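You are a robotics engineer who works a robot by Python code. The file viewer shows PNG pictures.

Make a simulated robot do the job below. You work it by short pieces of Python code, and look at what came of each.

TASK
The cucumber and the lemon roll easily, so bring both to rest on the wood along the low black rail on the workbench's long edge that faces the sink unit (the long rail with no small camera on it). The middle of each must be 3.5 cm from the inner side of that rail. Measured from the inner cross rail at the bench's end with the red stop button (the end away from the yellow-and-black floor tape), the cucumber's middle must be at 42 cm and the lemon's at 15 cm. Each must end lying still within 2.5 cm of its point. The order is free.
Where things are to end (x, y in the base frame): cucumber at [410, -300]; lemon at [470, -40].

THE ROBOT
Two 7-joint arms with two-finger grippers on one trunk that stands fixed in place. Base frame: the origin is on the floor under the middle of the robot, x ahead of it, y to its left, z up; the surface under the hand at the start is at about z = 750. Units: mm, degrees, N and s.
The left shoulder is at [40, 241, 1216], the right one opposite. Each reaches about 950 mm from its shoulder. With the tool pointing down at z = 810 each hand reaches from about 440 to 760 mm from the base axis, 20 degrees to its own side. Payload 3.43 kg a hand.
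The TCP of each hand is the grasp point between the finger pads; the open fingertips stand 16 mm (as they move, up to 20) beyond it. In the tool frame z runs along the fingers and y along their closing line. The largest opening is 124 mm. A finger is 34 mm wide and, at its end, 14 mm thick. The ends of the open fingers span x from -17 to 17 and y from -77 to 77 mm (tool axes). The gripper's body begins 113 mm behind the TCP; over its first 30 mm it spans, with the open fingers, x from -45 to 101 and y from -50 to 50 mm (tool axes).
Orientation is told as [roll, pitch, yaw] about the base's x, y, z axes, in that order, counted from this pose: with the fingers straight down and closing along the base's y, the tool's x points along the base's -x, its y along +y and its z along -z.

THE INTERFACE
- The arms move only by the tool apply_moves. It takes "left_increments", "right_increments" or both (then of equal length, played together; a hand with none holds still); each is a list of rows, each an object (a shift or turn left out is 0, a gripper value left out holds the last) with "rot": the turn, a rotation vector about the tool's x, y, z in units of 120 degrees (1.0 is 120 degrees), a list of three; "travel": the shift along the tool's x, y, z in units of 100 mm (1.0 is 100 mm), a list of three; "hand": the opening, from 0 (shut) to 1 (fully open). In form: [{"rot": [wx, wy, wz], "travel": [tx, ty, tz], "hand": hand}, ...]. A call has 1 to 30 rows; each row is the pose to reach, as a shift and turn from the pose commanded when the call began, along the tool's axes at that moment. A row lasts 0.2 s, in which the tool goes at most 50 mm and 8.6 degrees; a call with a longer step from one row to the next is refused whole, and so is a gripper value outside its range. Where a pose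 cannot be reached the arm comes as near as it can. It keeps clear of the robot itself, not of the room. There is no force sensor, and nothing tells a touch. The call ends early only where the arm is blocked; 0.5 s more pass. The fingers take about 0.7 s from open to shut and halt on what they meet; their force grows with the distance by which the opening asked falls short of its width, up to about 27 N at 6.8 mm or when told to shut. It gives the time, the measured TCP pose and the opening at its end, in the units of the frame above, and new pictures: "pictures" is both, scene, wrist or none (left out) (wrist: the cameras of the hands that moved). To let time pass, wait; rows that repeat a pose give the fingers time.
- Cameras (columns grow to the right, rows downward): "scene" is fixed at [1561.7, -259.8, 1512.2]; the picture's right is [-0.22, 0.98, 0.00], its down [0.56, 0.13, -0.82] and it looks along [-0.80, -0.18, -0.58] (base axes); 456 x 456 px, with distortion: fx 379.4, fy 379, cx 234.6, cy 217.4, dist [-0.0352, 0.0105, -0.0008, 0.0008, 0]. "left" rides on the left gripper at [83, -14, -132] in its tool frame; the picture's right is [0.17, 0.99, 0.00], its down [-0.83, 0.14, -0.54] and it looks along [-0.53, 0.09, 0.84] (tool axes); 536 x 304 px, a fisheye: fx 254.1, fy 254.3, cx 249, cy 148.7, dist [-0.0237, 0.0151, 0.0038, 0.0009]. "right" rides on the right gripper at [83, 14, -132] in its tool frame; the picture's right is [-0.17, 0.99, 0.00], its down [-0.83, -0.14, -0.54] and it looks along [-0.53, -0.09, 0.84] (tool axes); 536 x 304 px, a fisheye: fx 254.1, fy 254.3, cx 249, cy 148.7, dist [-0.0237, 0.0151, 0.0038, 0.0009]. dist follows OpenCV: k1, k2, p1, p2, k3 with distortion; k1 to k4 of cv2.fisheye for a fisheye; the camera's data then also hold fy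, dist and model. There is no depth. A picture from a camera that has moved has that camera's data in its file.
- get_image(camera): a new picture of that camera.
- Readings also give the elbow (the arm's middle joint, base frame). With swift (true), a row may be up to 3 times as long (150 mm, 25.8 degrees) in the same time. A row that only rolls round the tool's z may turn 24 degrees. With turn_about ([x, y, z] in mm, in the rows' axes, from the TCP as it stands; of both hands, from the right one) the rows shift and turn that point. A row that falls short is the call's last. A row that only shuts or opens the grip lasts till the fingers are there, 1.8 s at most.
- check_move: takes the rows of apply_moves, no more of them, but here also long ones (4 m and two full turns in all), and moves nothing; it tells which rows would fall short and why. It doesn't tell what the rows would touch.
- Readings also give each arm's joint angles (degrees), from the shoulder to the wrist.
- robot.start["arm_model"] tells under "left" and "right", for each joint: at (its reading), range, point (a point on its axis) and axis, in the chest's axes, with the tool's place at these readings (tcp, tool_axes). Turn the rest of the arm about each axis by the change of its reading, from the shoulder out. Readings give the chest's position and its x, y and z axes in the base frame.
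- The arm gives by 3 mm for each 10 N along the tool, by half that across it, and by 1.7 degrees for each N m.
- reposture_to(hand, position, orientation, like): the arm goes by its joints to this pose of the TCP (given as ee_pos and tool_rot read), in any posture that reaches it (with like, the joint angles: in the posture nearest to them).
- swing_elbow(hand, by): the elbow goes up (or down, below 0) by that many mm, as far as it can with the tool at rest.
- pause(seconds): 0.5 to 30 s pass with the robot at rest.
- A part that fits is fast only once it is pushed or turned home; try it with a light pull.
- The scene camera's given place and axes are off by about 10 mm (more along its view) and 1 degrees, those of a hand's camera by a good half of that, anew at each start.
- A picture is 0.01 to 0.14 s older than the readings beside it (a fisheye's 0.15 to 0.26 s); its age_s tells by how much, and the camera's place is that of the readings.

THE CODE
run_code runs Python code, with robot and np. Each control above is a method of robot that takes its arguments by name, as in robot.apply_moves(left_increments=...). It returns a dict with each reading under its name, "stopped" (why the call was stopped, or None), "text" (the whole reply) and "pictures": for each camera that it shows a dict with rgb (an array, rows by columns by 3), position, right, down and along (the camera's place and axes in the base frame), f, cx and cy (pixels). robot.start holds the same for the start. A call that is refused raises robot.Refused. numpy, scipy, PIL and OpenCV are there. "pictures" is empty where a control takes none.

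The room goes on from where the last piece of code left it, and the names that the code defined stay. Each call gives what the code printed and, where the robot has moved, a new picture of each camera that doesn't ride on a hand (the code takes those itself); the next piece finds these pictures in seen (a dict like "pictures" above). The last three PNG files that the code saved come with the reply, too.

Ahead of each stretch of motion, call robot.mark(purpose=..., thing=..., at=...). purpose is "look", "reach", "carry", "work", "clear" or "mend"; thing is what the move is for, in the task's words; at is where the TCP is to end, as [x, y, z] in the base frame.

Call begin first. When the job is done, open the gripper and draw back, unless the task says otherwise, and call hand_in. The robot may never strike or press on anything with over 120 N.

Request:
begin()

```text
The code runs in /workdir/runs/start0.
time: 0.0
left_ee_pos: [415.7, -24.6, 1061.3]
left_tool_rot: [0.0, 0.0, -22.1]
left_gripper_width: 124.3
left_joint angles: [114.4, 14.5, -101.7, 106.7, -96.9, 94.2, -142.8]
left_elbow: [373.4, 304.3, 1361.7]
right_ee_pos: [441.3, -615.4, 1010.5]
right_tool_rot: [0.1, 0.0, 0.0]
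right_gripper_width: 124.0
right_joint angles: [87.7, 2.2, 81.2, 87.3, 50.4, 122.4, 48.6]
right_elbow: [406.2, -286.1, 1207.0]
chest position: [0.6, 1.0, 1216.3]
chest axes: [[1.0, 0.0, 0.0], [0.0, 1.0, 0.0], [0.0, 0.0, 1.0]]
at 0 s; pictures: scene
```

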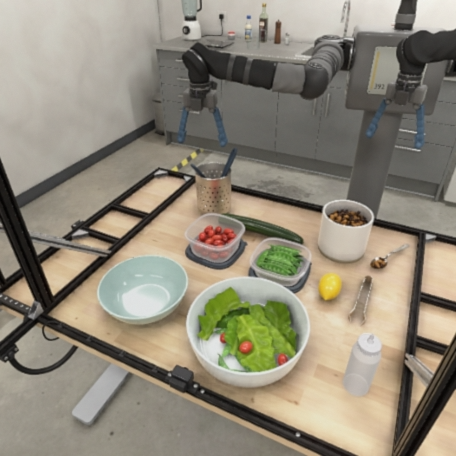

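```python
from PIL import Image
import cv2, json
print(robot.start.keys())
print(robot.start['text'] if 'text' in robot.start else '')
P0={}
for c in ['scene','left','right']:
    r=robot.get_image(camera=c)
    print(r.keys())
    p=r['pictures'][c]
    P0[c]=p
    print({k:v for k,v in p.items() if k!='rgb'})
    im=Image.fromarray(p['rgb'])
    s=3 if c!='scene' else 3
    im.resize((im.width*s,im.height*s),Image.LANCZOS).save(c+'0.png')
print(robot.start['arm_model'])
```

```text
dict_keys(['stopped', 'text', 'time', 'left_ee_pos', 'left_tool_rot', 'left_gripper_width', 'left_joint angles', 'left_elbow', 'right_ee_pos', 'right_tool_rot', 'right_gripper_width', 'right_joint angles', 'right_elbow', 'chest position', 'chest axes', 'pictures', 'arm_model'])
time: 0.0
left_ee_pos: [415.7, -24.6, 1061.3]
left_tool_rot: [0.0, 0.0, -22.1]
left_gripper_width: 124.3
left_joint angles: [114.4, 14.5, -101.7, 106.7, -96.9, 94.2, -142.8]
left_elbow: [373.4, 304.3, 1361.7]
right_ee_pos: [441.3, -615.4, 1010.5]
right_tool_rot: [0.1, 0.0, 0.0]
right_gripper_width: 124.0
right_joint angles: [87.7, 2.2, 81.2, 87.3, 50.4, 122.4, 48.6]
right_elbow: [406.2, -286.1, 1207.0]
chest position: [0.6, 1.0, 1216.3]
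chest axes: [[1.0, 0.0, 0.0], [0.0, 1.0, 0.0], [0.0, 0.0, 1.0]]
dict_keys(['stopped', 'text', 'taken', 'pictures'])
{'position': array([1561.7, -259.8, 1512.2]), 'right': array([-0.219 ,  0.9757,  0.    ]), 'down': array([ 0.5613,  0.126 , -0.818 ]), 'along': array([-0.7981, -0.1791, -0.5752]), 'f': 379.4, 'cx': 234.6, 'cy': 217.4, 'fy': 379.0, 'dist': array([-0.0352,  0.0105, -0.0008,  0.0008,  0.    ]), 'model': 'radial', 'age_s': 0.044}
dict_keys(['stopped', 'text', 'taken', 'pictures'])
{'position': array([ 332.8,   -4.6, 1193.2]), 'right': array([2.167e-01, 9.763e-01, 5.000e-04]), 'down': array([ 0.8216, -0.1826,  0.5401]), 'along': array([ 0.5274, -0.1166, -0.8416]), 'f': 254.1, 'cx': 249.0, 'cy': 148.7, 'fy': 254.3, 'dist': array([-0.0237,  0.0151,  0.0038,  0.0009]), 'model': 'fisheye', 'age_s': 0.256}
dict_keys(['stopped', 'text', 'taken', 'pictures'])
{'position': array([ 358.1, -600.5, 1141.9]), 'right': array([1.666e-01, 9.860e-01, 2.000e-04]), 'down': array([ 0.83  , -0.1404,  0.5398]), 'along': array([ 0.5323, -0.0897, -0.8418]), 'f': 254.1, 'cx': 249.0, 'cy': 148.7, 'fy': 254.3, 'dist': array([-0.0237,  0.0151,  0.0038,  0.0009]), 'model': 'fisheye', 'age_s': 0.254}
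{'left': {'at': [114.38, 14.54, -101.66, 106.69, -96.85, 94.24, -142.78], 'range': [[-66.0, 170.0], [-23.0, 147.0], [-147.0, 147.0], [2.0, 144.0], [-164.0, 164.0], [-164.0, 164.0], [-172.0, 172.0]], 'point': [[40.0, 168.3, 0.0], [40.0, 241.2, 0.0], [136.9, 268.8, 43.9], [372.5, 303.6, 143.8], [406.1, 198.2, 134.4], [415.4, -23.5, 90.5], [415.4, -23.6, 35.5]], 'axis': [[0.0, -1.0, 0.0], [-0.4128, 0.0, 0.9108], [-0.8816, -0.2511, -0.3996], [0.3581, 0.1957, -0.913], [-0.0413, 0.9802, 0.1939], [0.7443, 0.4428, 0.5], [-0.0002, 0.0008, 1.0]], 'slides': [False, False, False, False, False, False, False], 'tcp': [415.5, -23.7, -154.5], 'tool_axes': [[-0.9268, 0.3757, -0.0005], [0.3757, 0.9268, -0.0007], [0.0002, -0.0008, -1.0]]}, 'right': {'at': [87.67, 2.22, 81.2, 87.27, 50.45, 122.45, 48.58], 'range': [[-66.0, 170.0], [-23.0, 147.0], [-147.0, 147.0], [2.0, 144.0], [-164.0, 164.0], [-164.0, 164.0], [-172.0, 172.0]], 'point': [[40.0, -168.4, 0.0], [40.0, -241.3, 0.0], [149.7, -245.5, -4.5], [404.7, -286.3, -10.1], [437.6, -391.2, 4.7], [441.1, -614.8, 39.1], [441.1, -614.8, -15.9]], 'axis': [[0.0, -1.0, 0.0], [-0.0406, 0.0, -0.9992], [0.9984, -0.0387, -0.0406], [-0.0461, -0.1528, -0.9872], [0.0156, -0.9882, 0.1523], [0.6493, -0.573, -0.5002], [-0.0001, -0.0001, -1.0]], 'slides': [False, False, False, False, False, False, False], 'tcp': [441.0, -614.9, -205.9], 'tool_axes': [[-1.0, 0.0, 0.0001], [0.0, 1.0, -0.0001], [-0.0001, -0.0001, -1.0]]}}
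at 0 s; pictures: scene0.png, left0.png, right0.png
```

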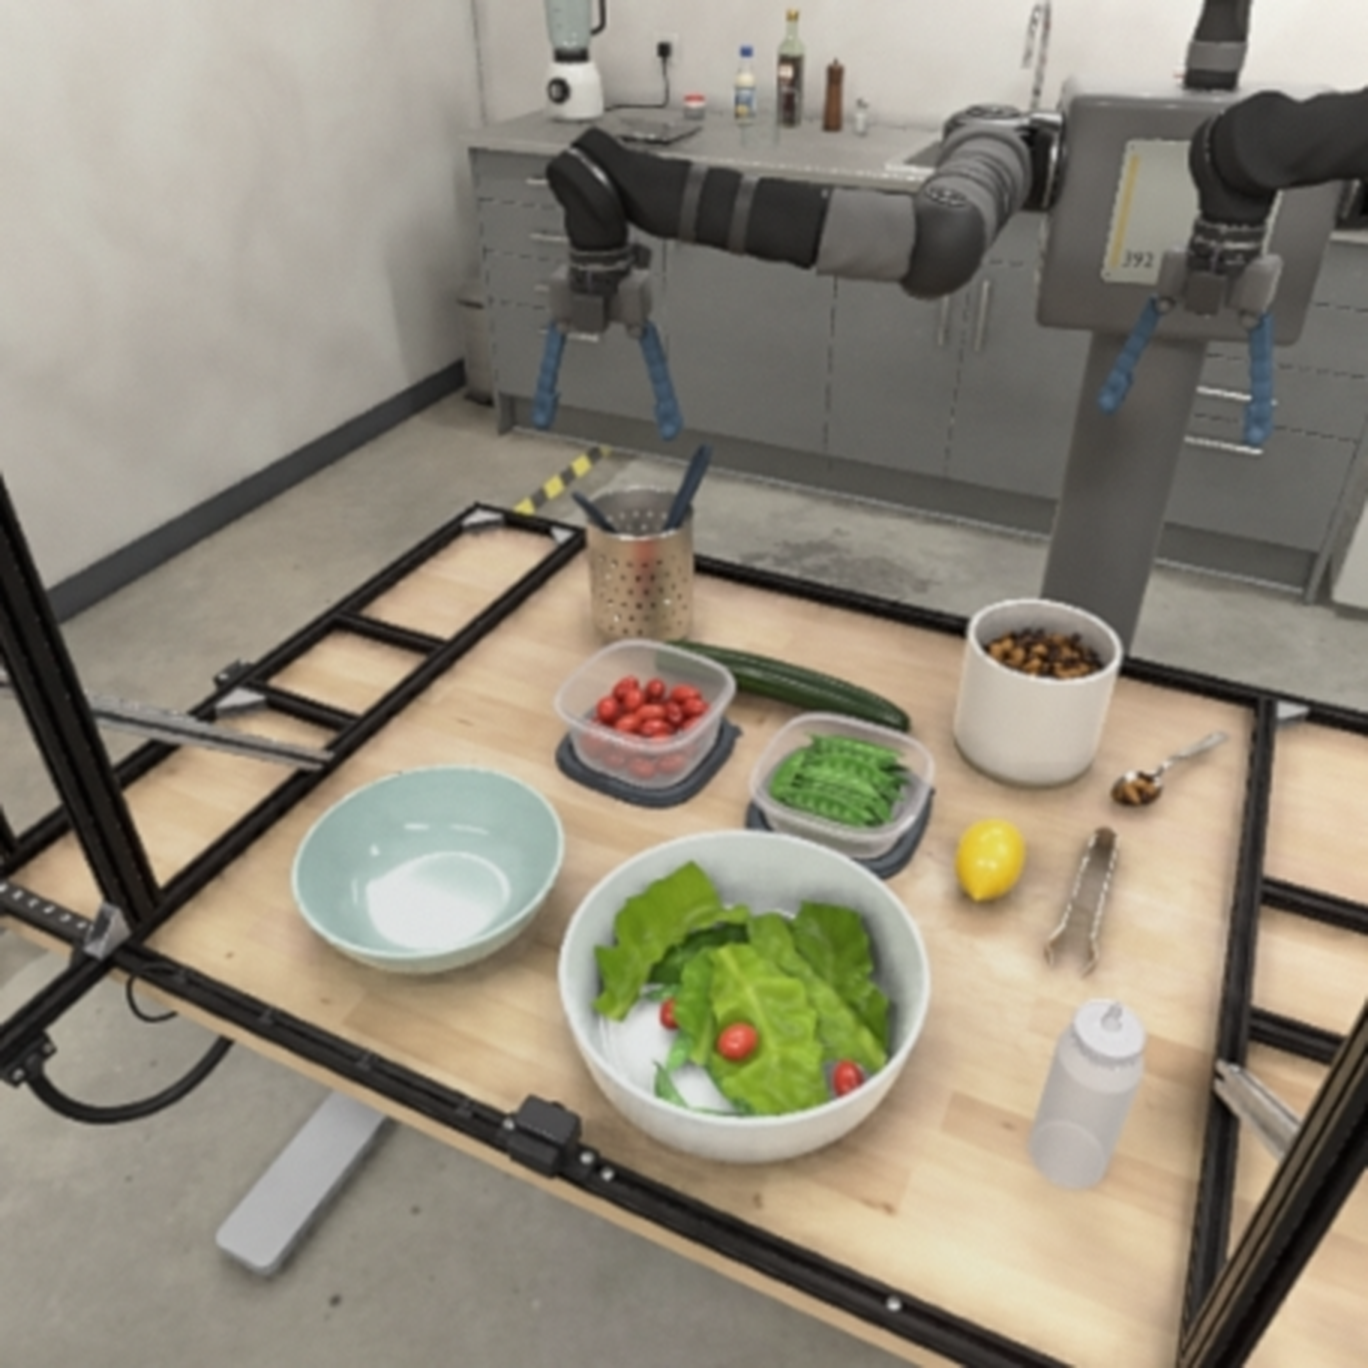

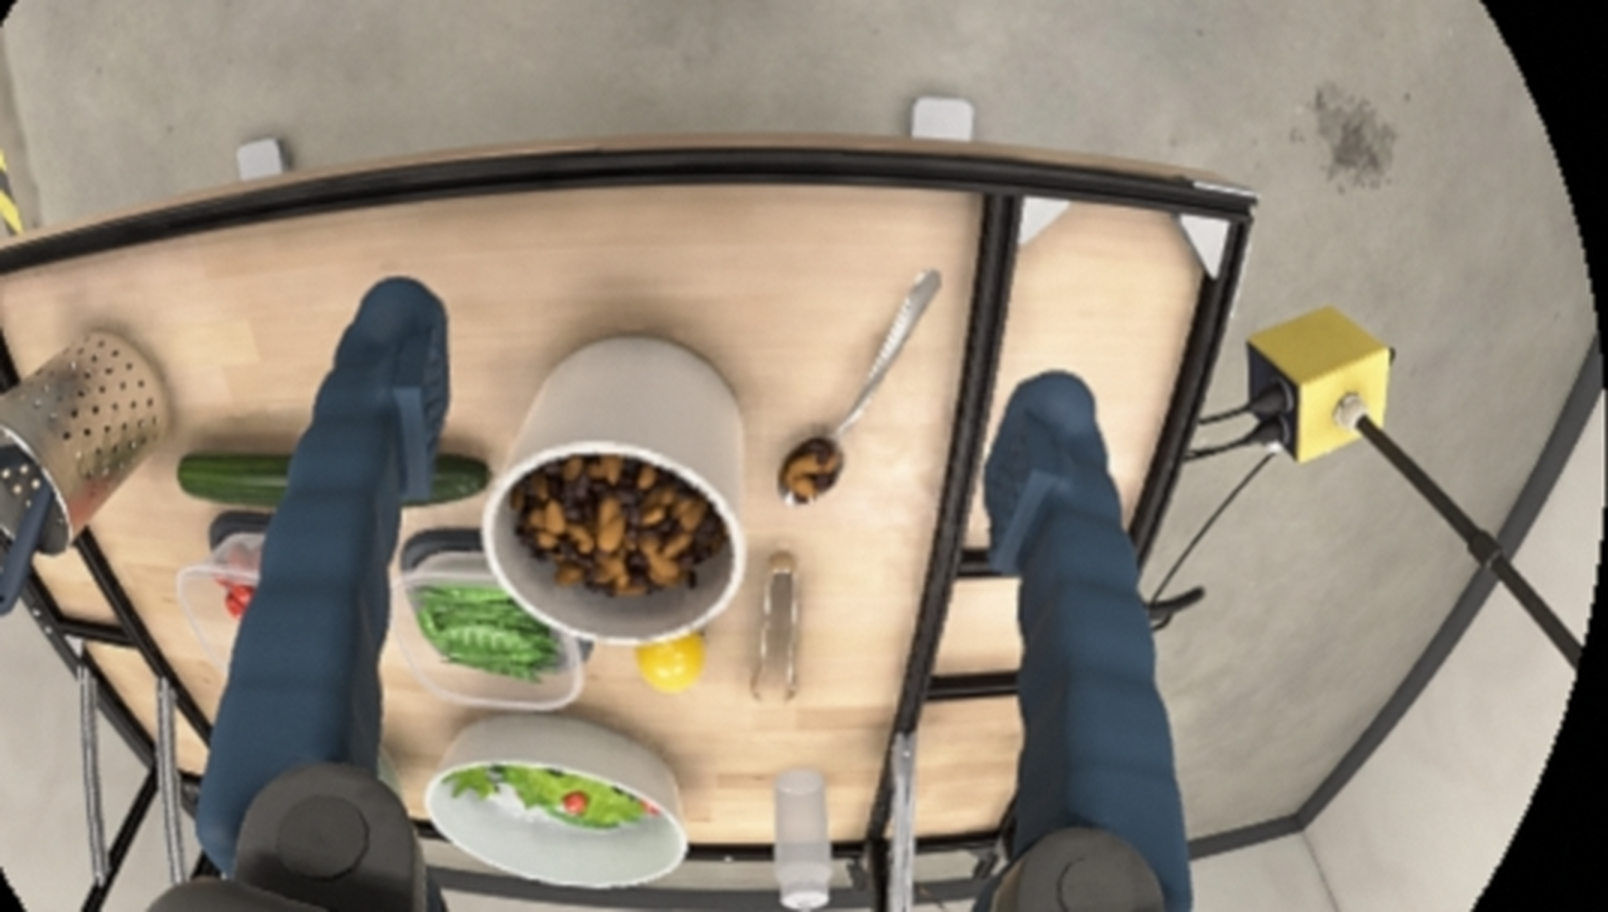

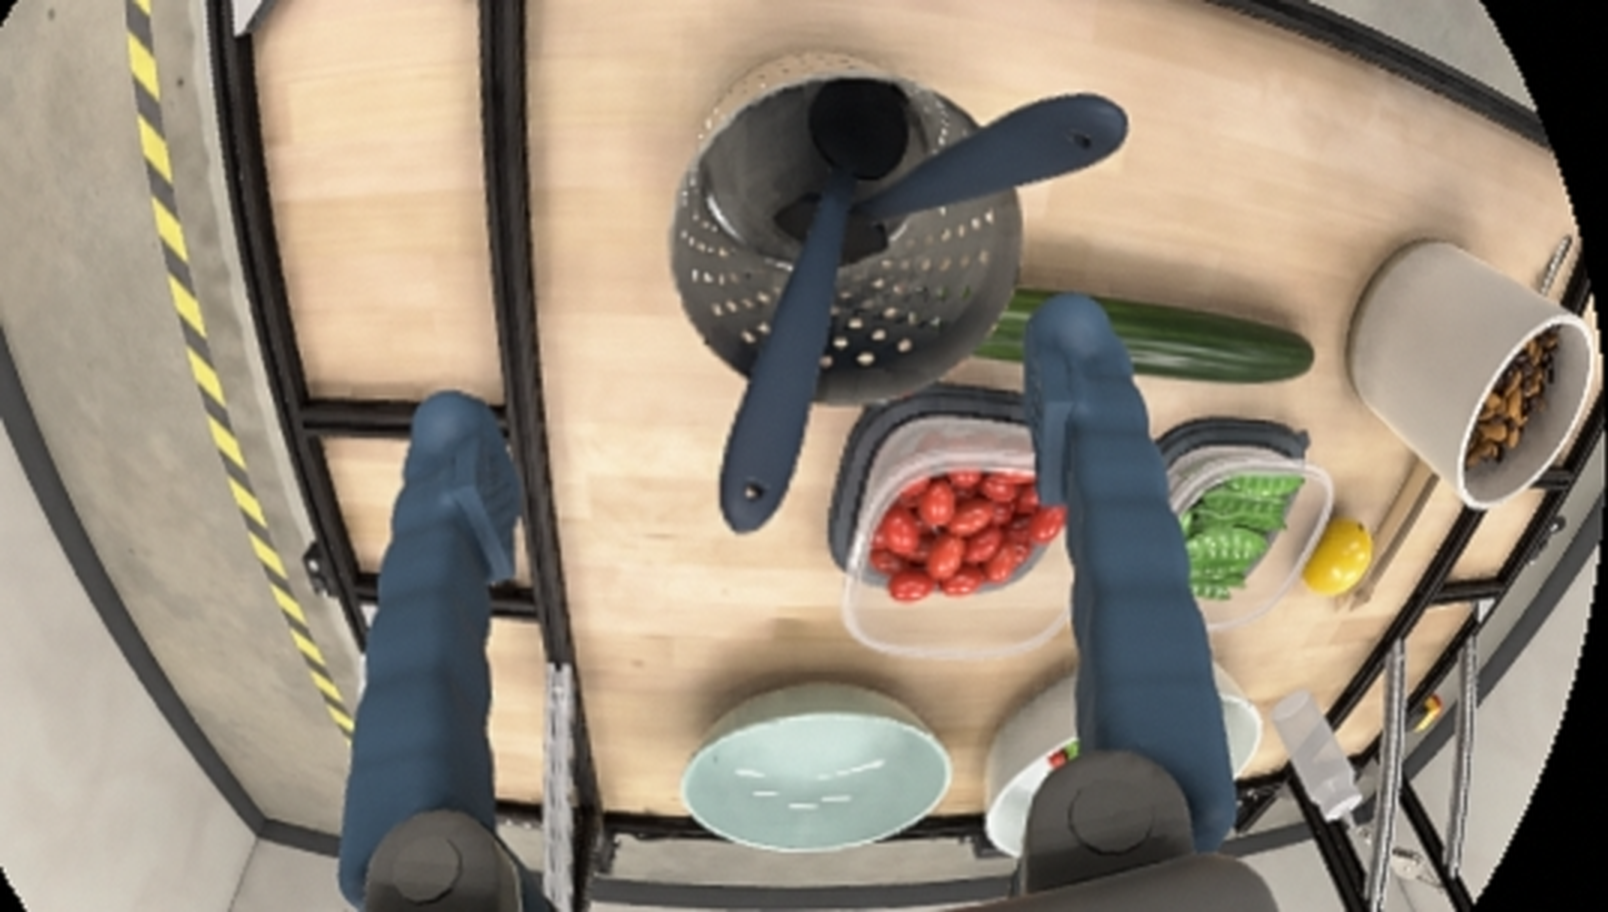

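```python
def ray(p,u,v):
    K=np.array([[p['f'],0,p['cx']],[0,p['fy'],p['cy']],[0,0,1.]])
    pt=np.array([[[u,v]]],float)
    if p['model']=='fisheye':
        n=cv2.fisheye.undistortPoints(pt,K,np.array(p['dist'],float))[0,0]
    else:
        n=cv2.undistortPoints(pt,K,np.array(p['dist'],float))[0,0]
    d=n[0]*np.array(p['right'])+n[1]*np.array(p['down'])+np.array(p['along'])
    return np.array(p['position'],float), d/np.linalg.norm(d)
def onz(p,u,v,z):
    o,d=ray(p,u,v); return o+d*(z-o[2])/d[2]
def proj(p,X):
    X=np.atleast_2d(np.array(X,float))-p['position']
    c=np.stack([X@p['right'],X@p['down'],X@p['along']],1)
    k=p['dist']
    if p['model']=='fisheye':
        r=np.hypot(c[:,0],c[:,1]); th=np.arctan2(r,c[:,2])
        td=th*(1+k[0]*th**2+k[1]*th**4+k[2]*th**6+k[3]*th**8)
        x=c[:,0]/np.maximum(r,1e-9)*td; y=c[:,1]/np.maximum(r,1e-9)*td
    else:
        a=c[:,0]/c[:,2]; b=c[:,1]/c[:,2]; r2=a*a+b*b
        g=1+k[0]*r2+k[1]*r2**2+k[4]*r2**3
        x=a*g+2*k[2]*a*b+k[3]*(r2+2*a*a); y=b*g+k[2]*(r2+2*b*b)+2*k[3]*a*b
    return np.stack([p['f']*x+p['cx'],p['fy']*y+p['cy']],1)
def tri(obs):
    A=np.zeros((3,3));b=np.zeros(3);R=[]
    for p,u,v in obs:
        o,d=ray(p,u,v);M=np.eye(3)-np.outer(d,d);A+=M;b+=M@o;R.append((o,M))
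    X=np.linalg.solve(A,b)
    return X,[round(float(np.linalg.norm(M@(X-o))),1) for o,M in R]
def top(p,z,x0=250,x1=950,y0=-750,y1=300,s=1.3,grid=True):
    xs=np.arange(x0,x1,1/s); ys=np.arange(y0,y1,1/s)
    Y,X=np.meshgrid(ys,xs)
    uv=proj(p,np.stack([X.ravel(),Y.ravel(),np.full(X.size,z)],1)).reshape(*X.shape,2).astype(np.float32)
    im=cv2.remap(p['rgb'],uv[...,0],uv[...,1],cv2.INTER_CUBIC)
    im=np.ascontiguousarray(im)
    if grid:
        for x in range(int(np.ceil(x0/50))*50,x1,50):
            r=int((x-x0)*s)
            for y in range(int(np.ceil(y0/50))*50,y1,50):
                c=int((y-y0)*s); cv2.drawMarker(im,(c,r),(0,0,255),cv2.MARKER_CROSS,7,1)
            cv2.putText(im,str(x),(0,r+4),cv2.FONT_HERSHEY_SIMPLEX,0.45,(255,0,0),1)
        for y in range(int(np.ceil(y0/50))*50,y1,50):
            cv2.putText(im,str(y),(int((y-y0)*s)-14,12),cv2.FONT_HERSHEY_SIMPLEX,0.45,(255,0,0),1)
    return im
for c in P0:
    Image.fromarray(top(P0[c],750)).save('top_'+c+'.png')
def S(u,v): return (u+0.5)/3-0.5,(v+0.5)/3-0.5
sc,L,R_=P0['scene'],P0['left'],P0['right']
print('lemon',tri([(sc,*S(990,858)),(L,*S(671,660)),(R_,*S(1337,557))]))
print('cuc end+',tri([(sc,*S(908,722)),(L,*S(488,476)),(R_,*S(1312,355))]))
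print('cuc end-',tri([(sc,*S(657,655)),(L,*S(180,474))]))
print('spoon end',tri([(sc,*S(1225,737)),(L,*S(934,273)),(R_,*S(1568,238))]))
print('spoon bowl',tri([(sc,*S(1137,788)),(L,*S(811,468))]))
```

```text
lemon (array([ 787.34887003, -168.58665451,  770.52477819]), [2.3, 2.9, 3.2])
cuc end+ (array([ 589.61009659, -253.9115921 ,  759.15479687]), [3.4, 1.3, 3.7])
cuc end- (array([ 525.32123135, -551.06265982,  757.39122525]), [3.7, 3.7])
spoon end (array([517.1656717 ,  79.32940652, 739.61225385]), [2.1, 3.6, 3.6])
spoon bowl (array([637.94291746, -25.15988016, 749.46933289]), [1.3, 1.3])
at 0 s; pictures: top_scene.png, top_left.png, top_right.png
```

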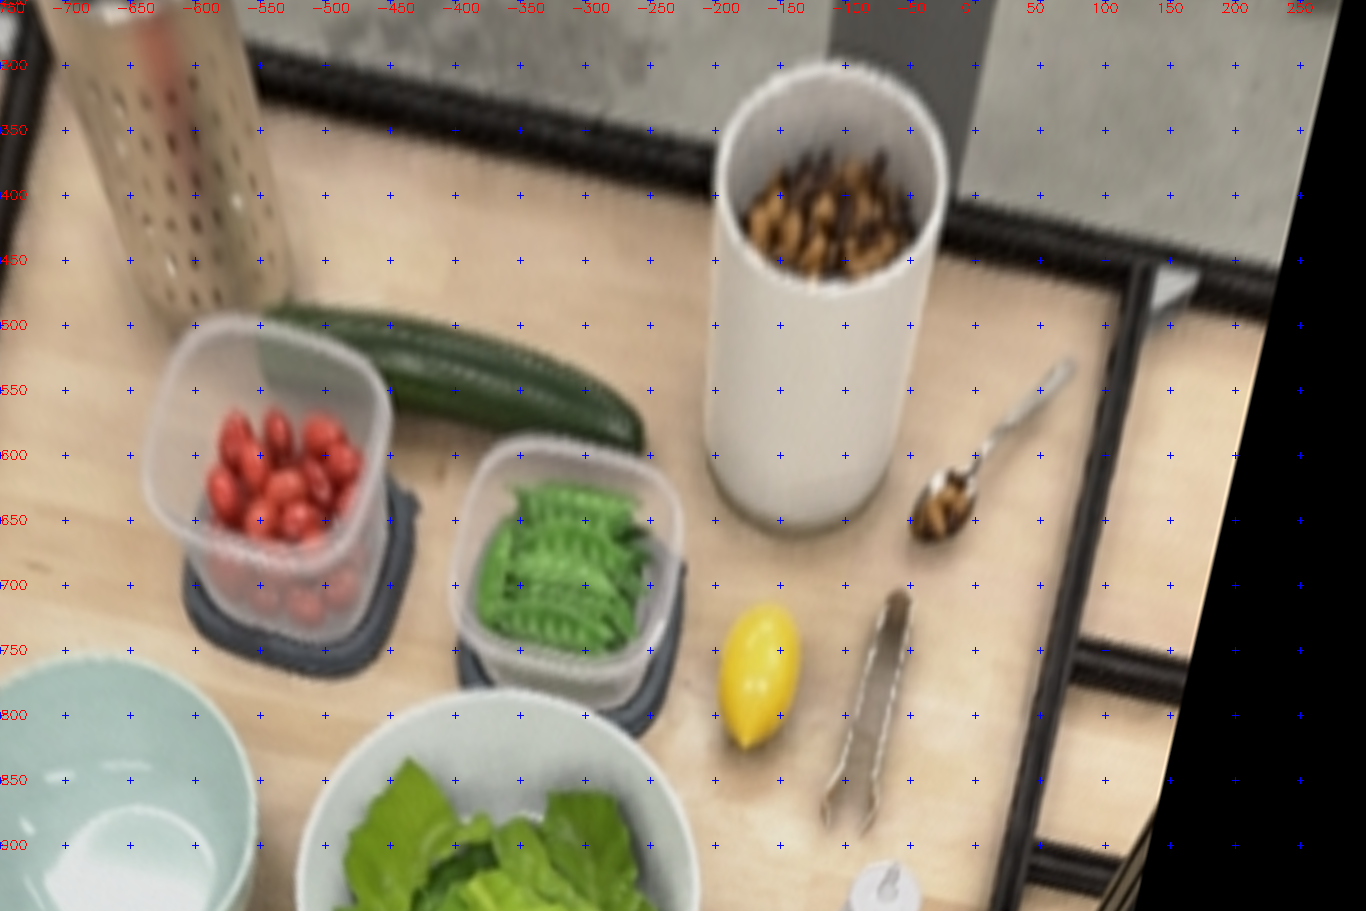

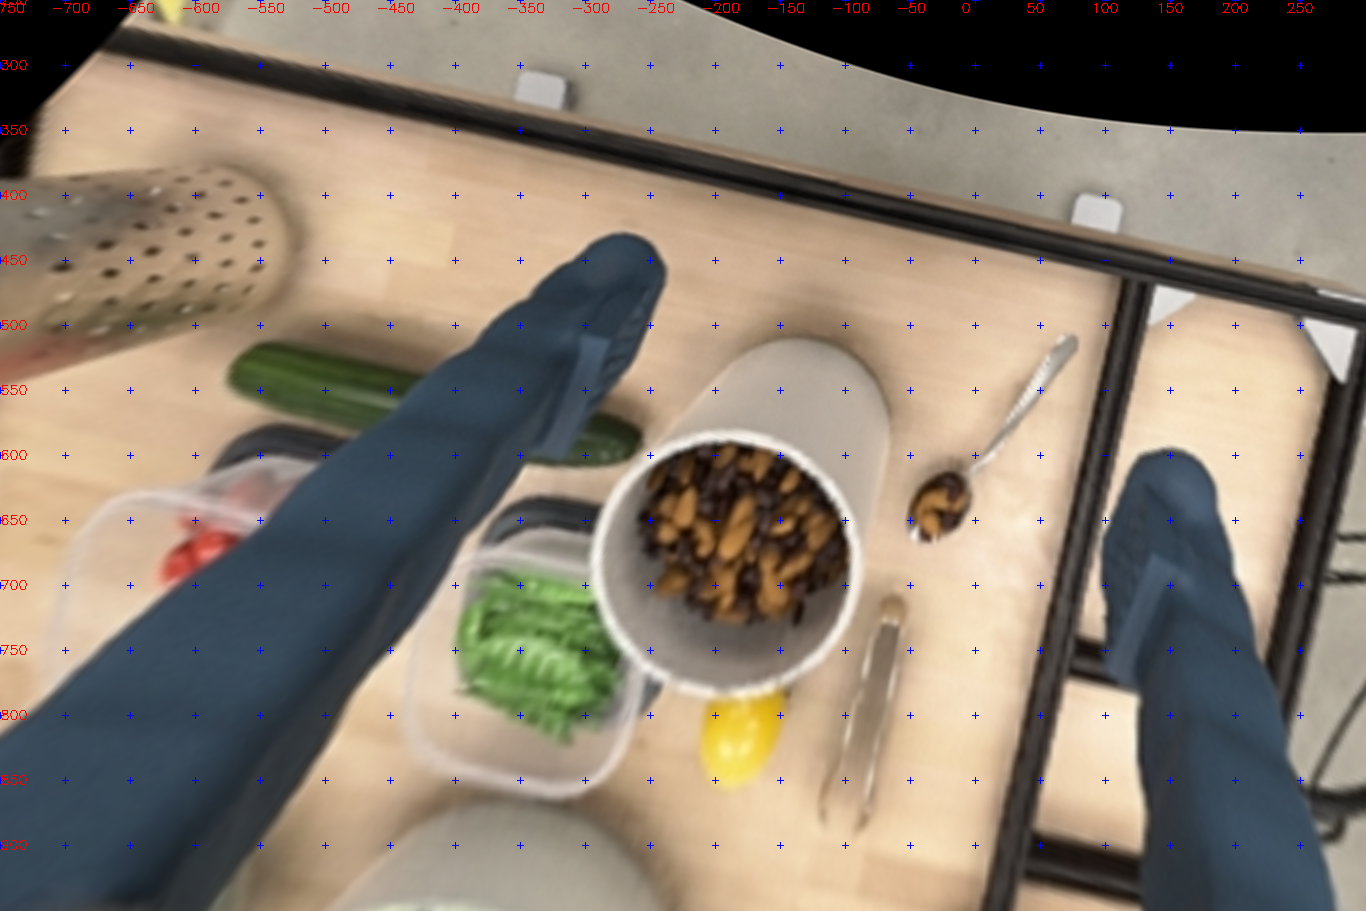

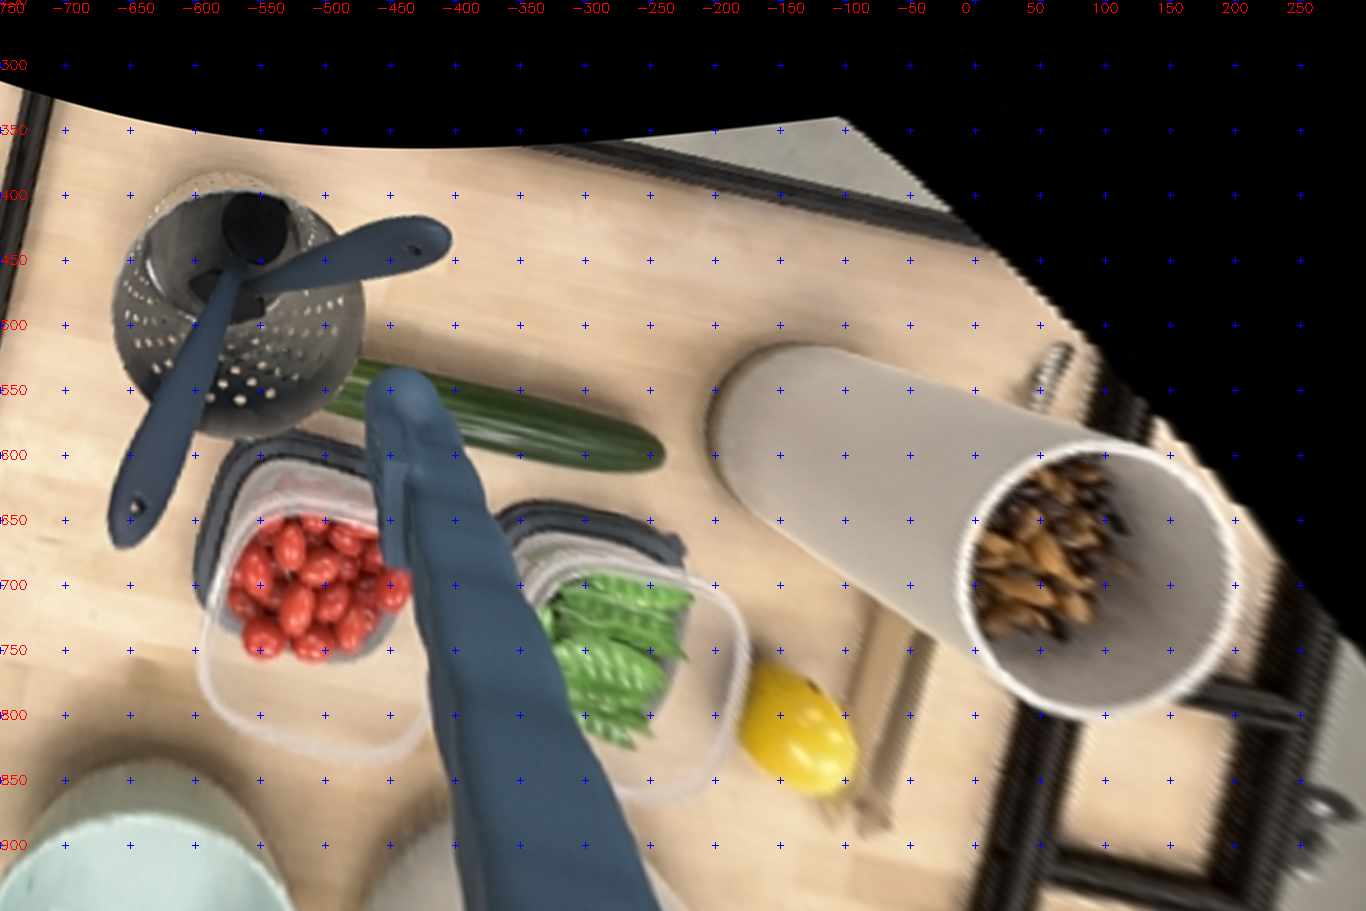

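```python
from scipy.spatial.transform import Rotation as Rot
from scipy.optimize import least_squares
R0=np.diag([-1.,1,-1])
def Rm(rpy): return Rot.from_euler('xyz',rpy,degrees=True).as_matrix()@R0
def rpy_of(R): return Rot.from_matrix(R@R0.T).as_euler('xyz',degrees=True)
print(Rm([0,0,-22.1]).T)
state={h:(np.array(robot.start[h+'_ee_pos']),Rm(robot.start[h+'_tool_rot'])) for h in ['left','right']}
def row(h,p,R,hand=None):
    p0,Rr=state[h]
    d={'travel':(Rr.T@(np.array(p,float)-p0)/100).tolist(),'rot':(Rot.from_matrix(Rr.T@R).as_rotvec(degrees=True)/120).tolist()}
    if hand is not None: d['hand']=float(hand)
    return d
def crop(p,u0,v0,u1,v1,s,name):
    im=Image.fromarray(p['rgb']).crop((u0,v0,u1,v1)).resize(((u1-u0)*s,(v1-v0)*s),Image.BICUBIC)
    a=np.array(im)
    for u in range((u0//10+1)*10,u1,10):
        c=int((u-u0+0.5)*s); cv2.line(a,(c,0),(c,6),(255,0,0),1); cv2.putText(a,str(u),(c-12,18),cv2.FONT_HERSHEY_SIMPLEX,0.4,(255,0,0),1)
    for v in range((v0//10+1)*10,v1,10):
        c=int((v-v0+0.5)*s); cv2.line(a,(0,c),(6,c),(255,0,0),1); cv2.putText(a,str(v),(8,c+4),cv2.FONT_HERSHEY_SIMPLEX,0.4,(255,0,0),1)
    Image.fromarray(a).save(name)
print('handle A tip',tri([(sc,*S(706,449)),(R_,*S(1125,120))]))
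print('handle B tip',tri([(sc,*S(575,495)),(R_,*S(742,530))]))
print('handle B tip alt',tri([(sc,*S(706,449)),(R_,*S(742,530))]))
print('handle A tip alt',tri([(sc,*S(575,495)),(R_,*S(1125,120))]))
# pot rim fit
def fitcircle(obs,x0):
    def f(x):
        return [np.hypot(*(onz(p,*S(u,v),x[2])[:2]-x[:2]))-x[3] for p,u,v in obs]
    r=least_squares(f,x0); return r.x.round(1),np.round(r.fun,1)
print('pot',fitcircle([(sc,966,632),(sc,1121,650),(sc,1040,599),(sc,1050,685),(sc,990,668),(sc,1100,675),(L,484,525),(L,745,555),(L,600,443),(L,630,642),(L,530,605),(L,700,480),(R_,1460,470),(R_,1595,345),(R_,1490,505),(R_,1560,314)],[585,-135,900,72]))
print('holder',fitcircle([(sc,585,512),(sc,696,512),(sc,640,486),(sc,640,539),(R_,672,250),(R_,1023,240),(R_,850,403),(R_,850,72)],[440,-585,900,55]))
for h,p,rpy in [('right',[557,-402,768],[0,0,-102]),('right',[557,-402,768],[0,0,78]),('right',[410,-300,768],[0,0,-102]),('right',[410,-300,768],[0,0,78]),('right',[787,-168,772],[0,0,-12]),('right',[787,-168,772],[0,-20,-12]),('left',[787,-168,772],[0,-30,-20]),('left',[470,-40,772],[0,0,-12])]:
    r=robot.check_move(**{h+'_increments':[row(h,p,Rm(rpy))]})
    print(h,p,rpy,r['text'])
crop(sc,280,190,420,340,8,'c1.png')
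crop(L,150,100,290,250,8,'c2.png')
crop(R_,380,70,536,220,8,'c3.png')
```

```text
[[-0.92652863  0.37622426  0.        ]
 [ 0.37622426  0.92652863  0.        ]
 [ 0.          0.         -1.        ]]
handle A tip (array([ 393.96285516, -515.03852345,  959.2425905 ]), [5.8, 5.8])
handle B tip (array([ 516.39027913, -633.42397437,  944.92235237]), [4.6, 4.6])
handle B tip alt (array([ 457.10698078, -563.70079117,  996.25591421]), [57.7, 57.7])
handle A tip alt (array([ 429.20342364, -585.96257924,  947.35269948]), [84.4, 84.4])
pot (array([ 583.6, -135.7,  877.2,   73.4]), array([ 2.3,  0.6,  2.1,  3.7,  6.5, -1.6,  1.7, -1.2, -0.5, -2.1, -3. ,
       -2.6, -6.1,  4.1, -0.9, -3. ]))
holder (array([ 442.6, -582.6,  894. ,   62.6]), array([ 5. , -2.8,  1.9,  2. , -5.1,  2.7, -3.3, -0.4]))
right [557, -402, 768] [0, 0, -102] right hand would fall short: row 1 (row 1: joint 7 at its end (1 is at the shoulder); short by 39.0 mm and 12.0 degrees; another posture of the arm reaches the last pose)
right [557, -402, 768] [0, 0, 78] every row is in reach
right [410, -300, 768] [0, 0, -102] right hand would fall short: row 1 (row 1: the arm would meet the other arm; short by 52.0 mm and 14.0 degrees; another posture of the arm reaches the last pose)
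right [410, -300, 768] [0, 0, 78] right hand would fall short: row 1 (row 1: the arm would meet the other arm; short by 55.0 mm and 11.0 degrees; another posture of the arm reaches the last pose)
right [787, -168, 772] [0, 0, -12] right hand would fall short: row 1 (row 1: the arm is stretched; short by 111.0 mm and 2.0 degrees; no clear posture reaches the last pose from here)
right [787, -168, 772] [0, -20, -12] right hand would fall short: row 1 (row 1: joint 7 at its end (1 is at the shoulder); short by 9.0 mm and 0.0 degrees; no clear posture reaches the last pose from here; it does with the tool turned by [15.0, -25.0, 7.0] degrees about the base axes)
left [787, -168, 772] [0, -30, -20] left hand would fall short: row 1 (row 1: joint 2, 7 at its end (1 is at the shoulder); short by 87.0 mm and 5.0 degrees; no clear posture reaches the last pose from here)
left [470, -40, 772] [0, 0, -12] every row is in reach
at 0 s; pictures: scene, c1.png, c2.png, c3.png
```

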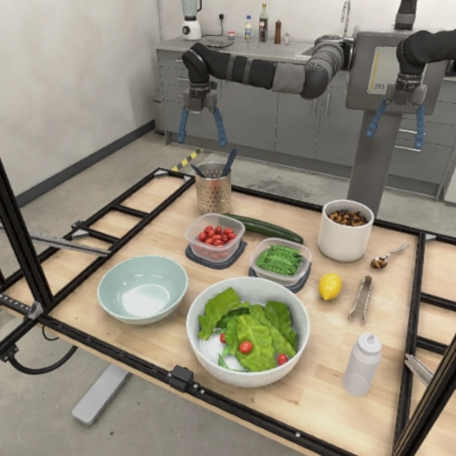

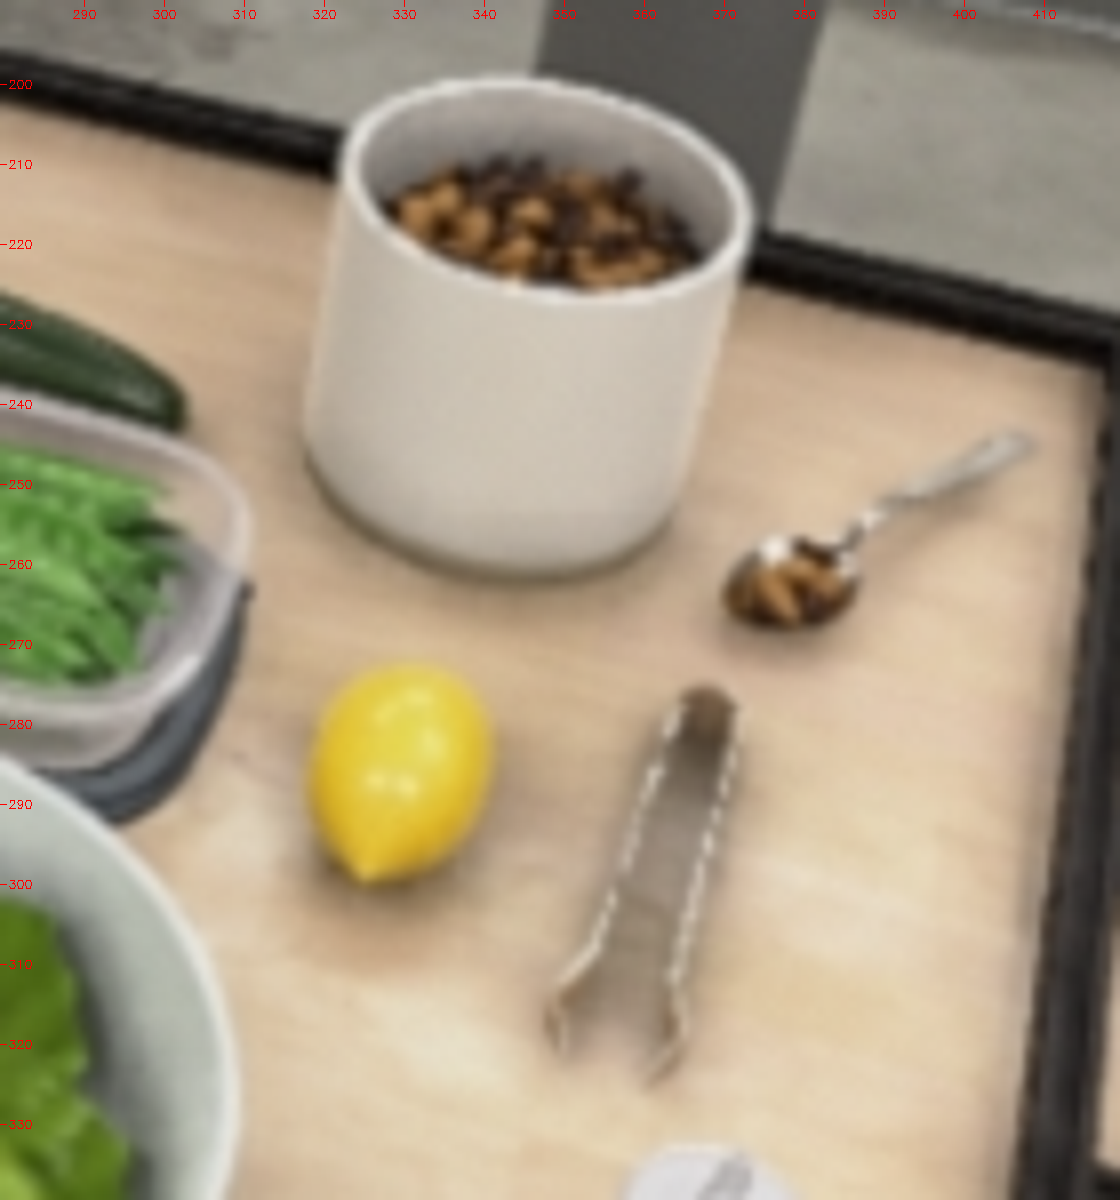

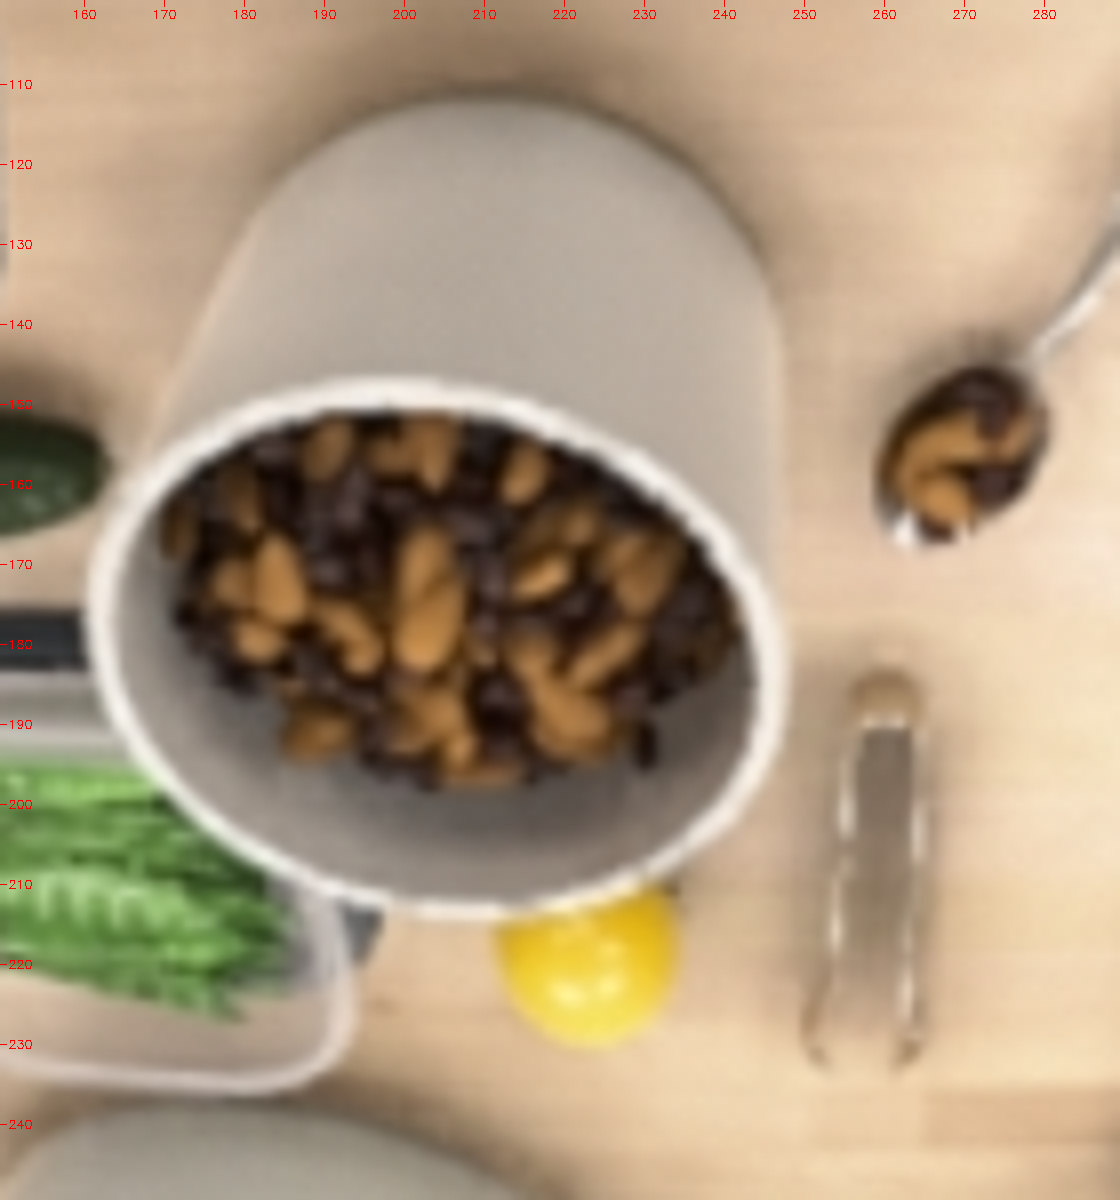

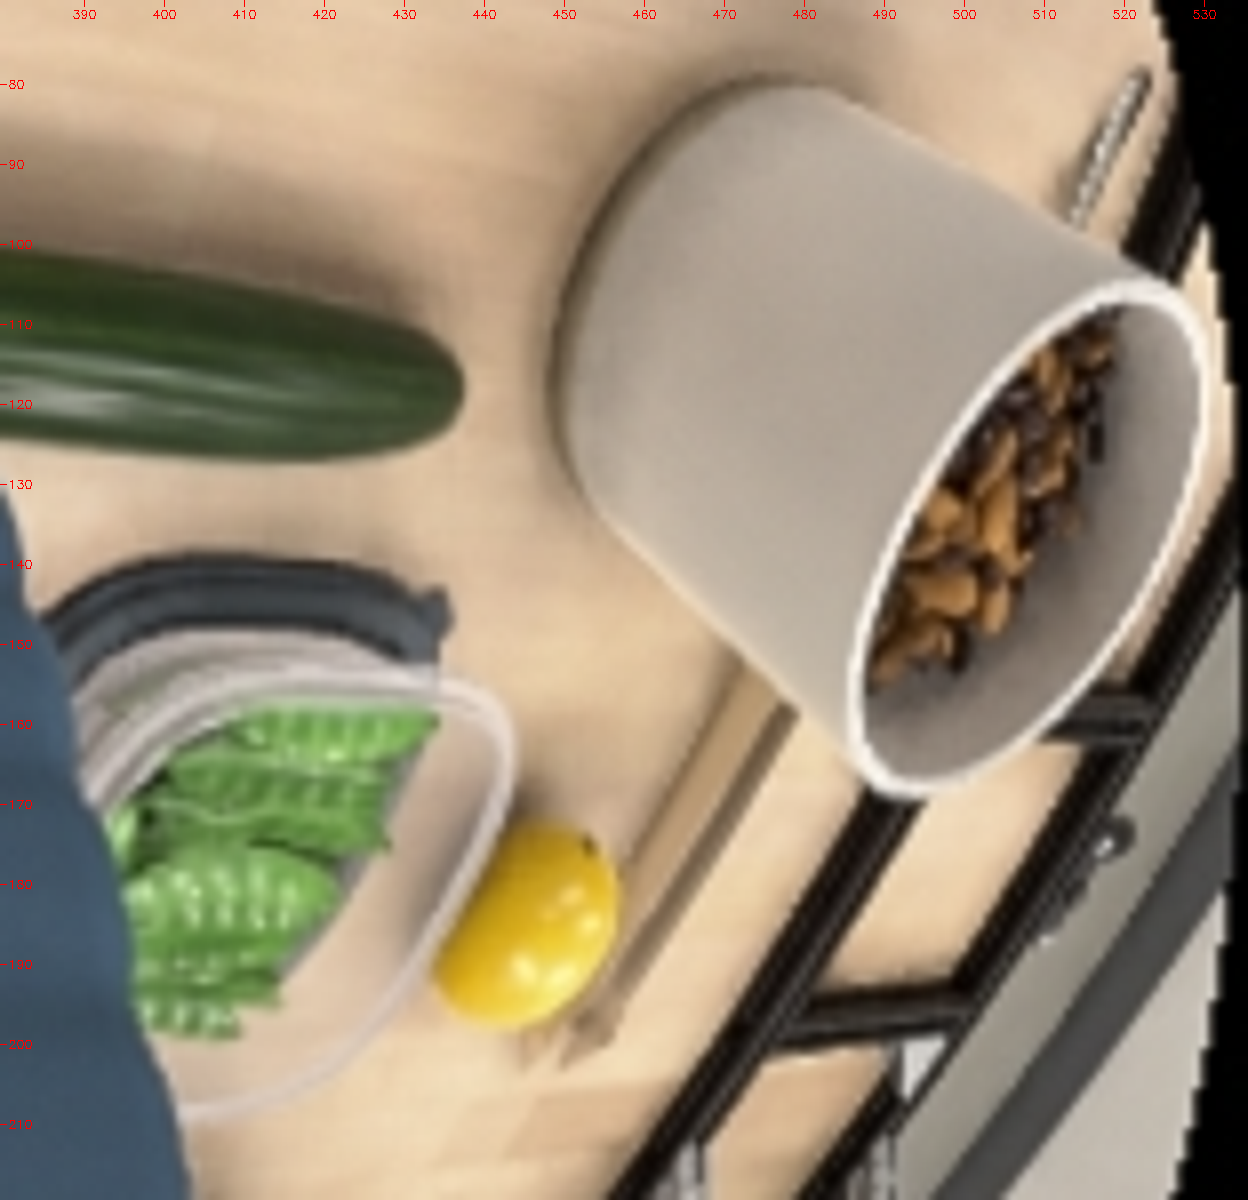

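```python
crop(sc,130,140,300,300,8,'c1.png')
crop(sc,330,200,456,400,7,'c2.png')
crop(L,280,40,440,300,5,'c3.png')
```

```text
at 0 s; pictures: c1.png, c2.png, c3.png
```

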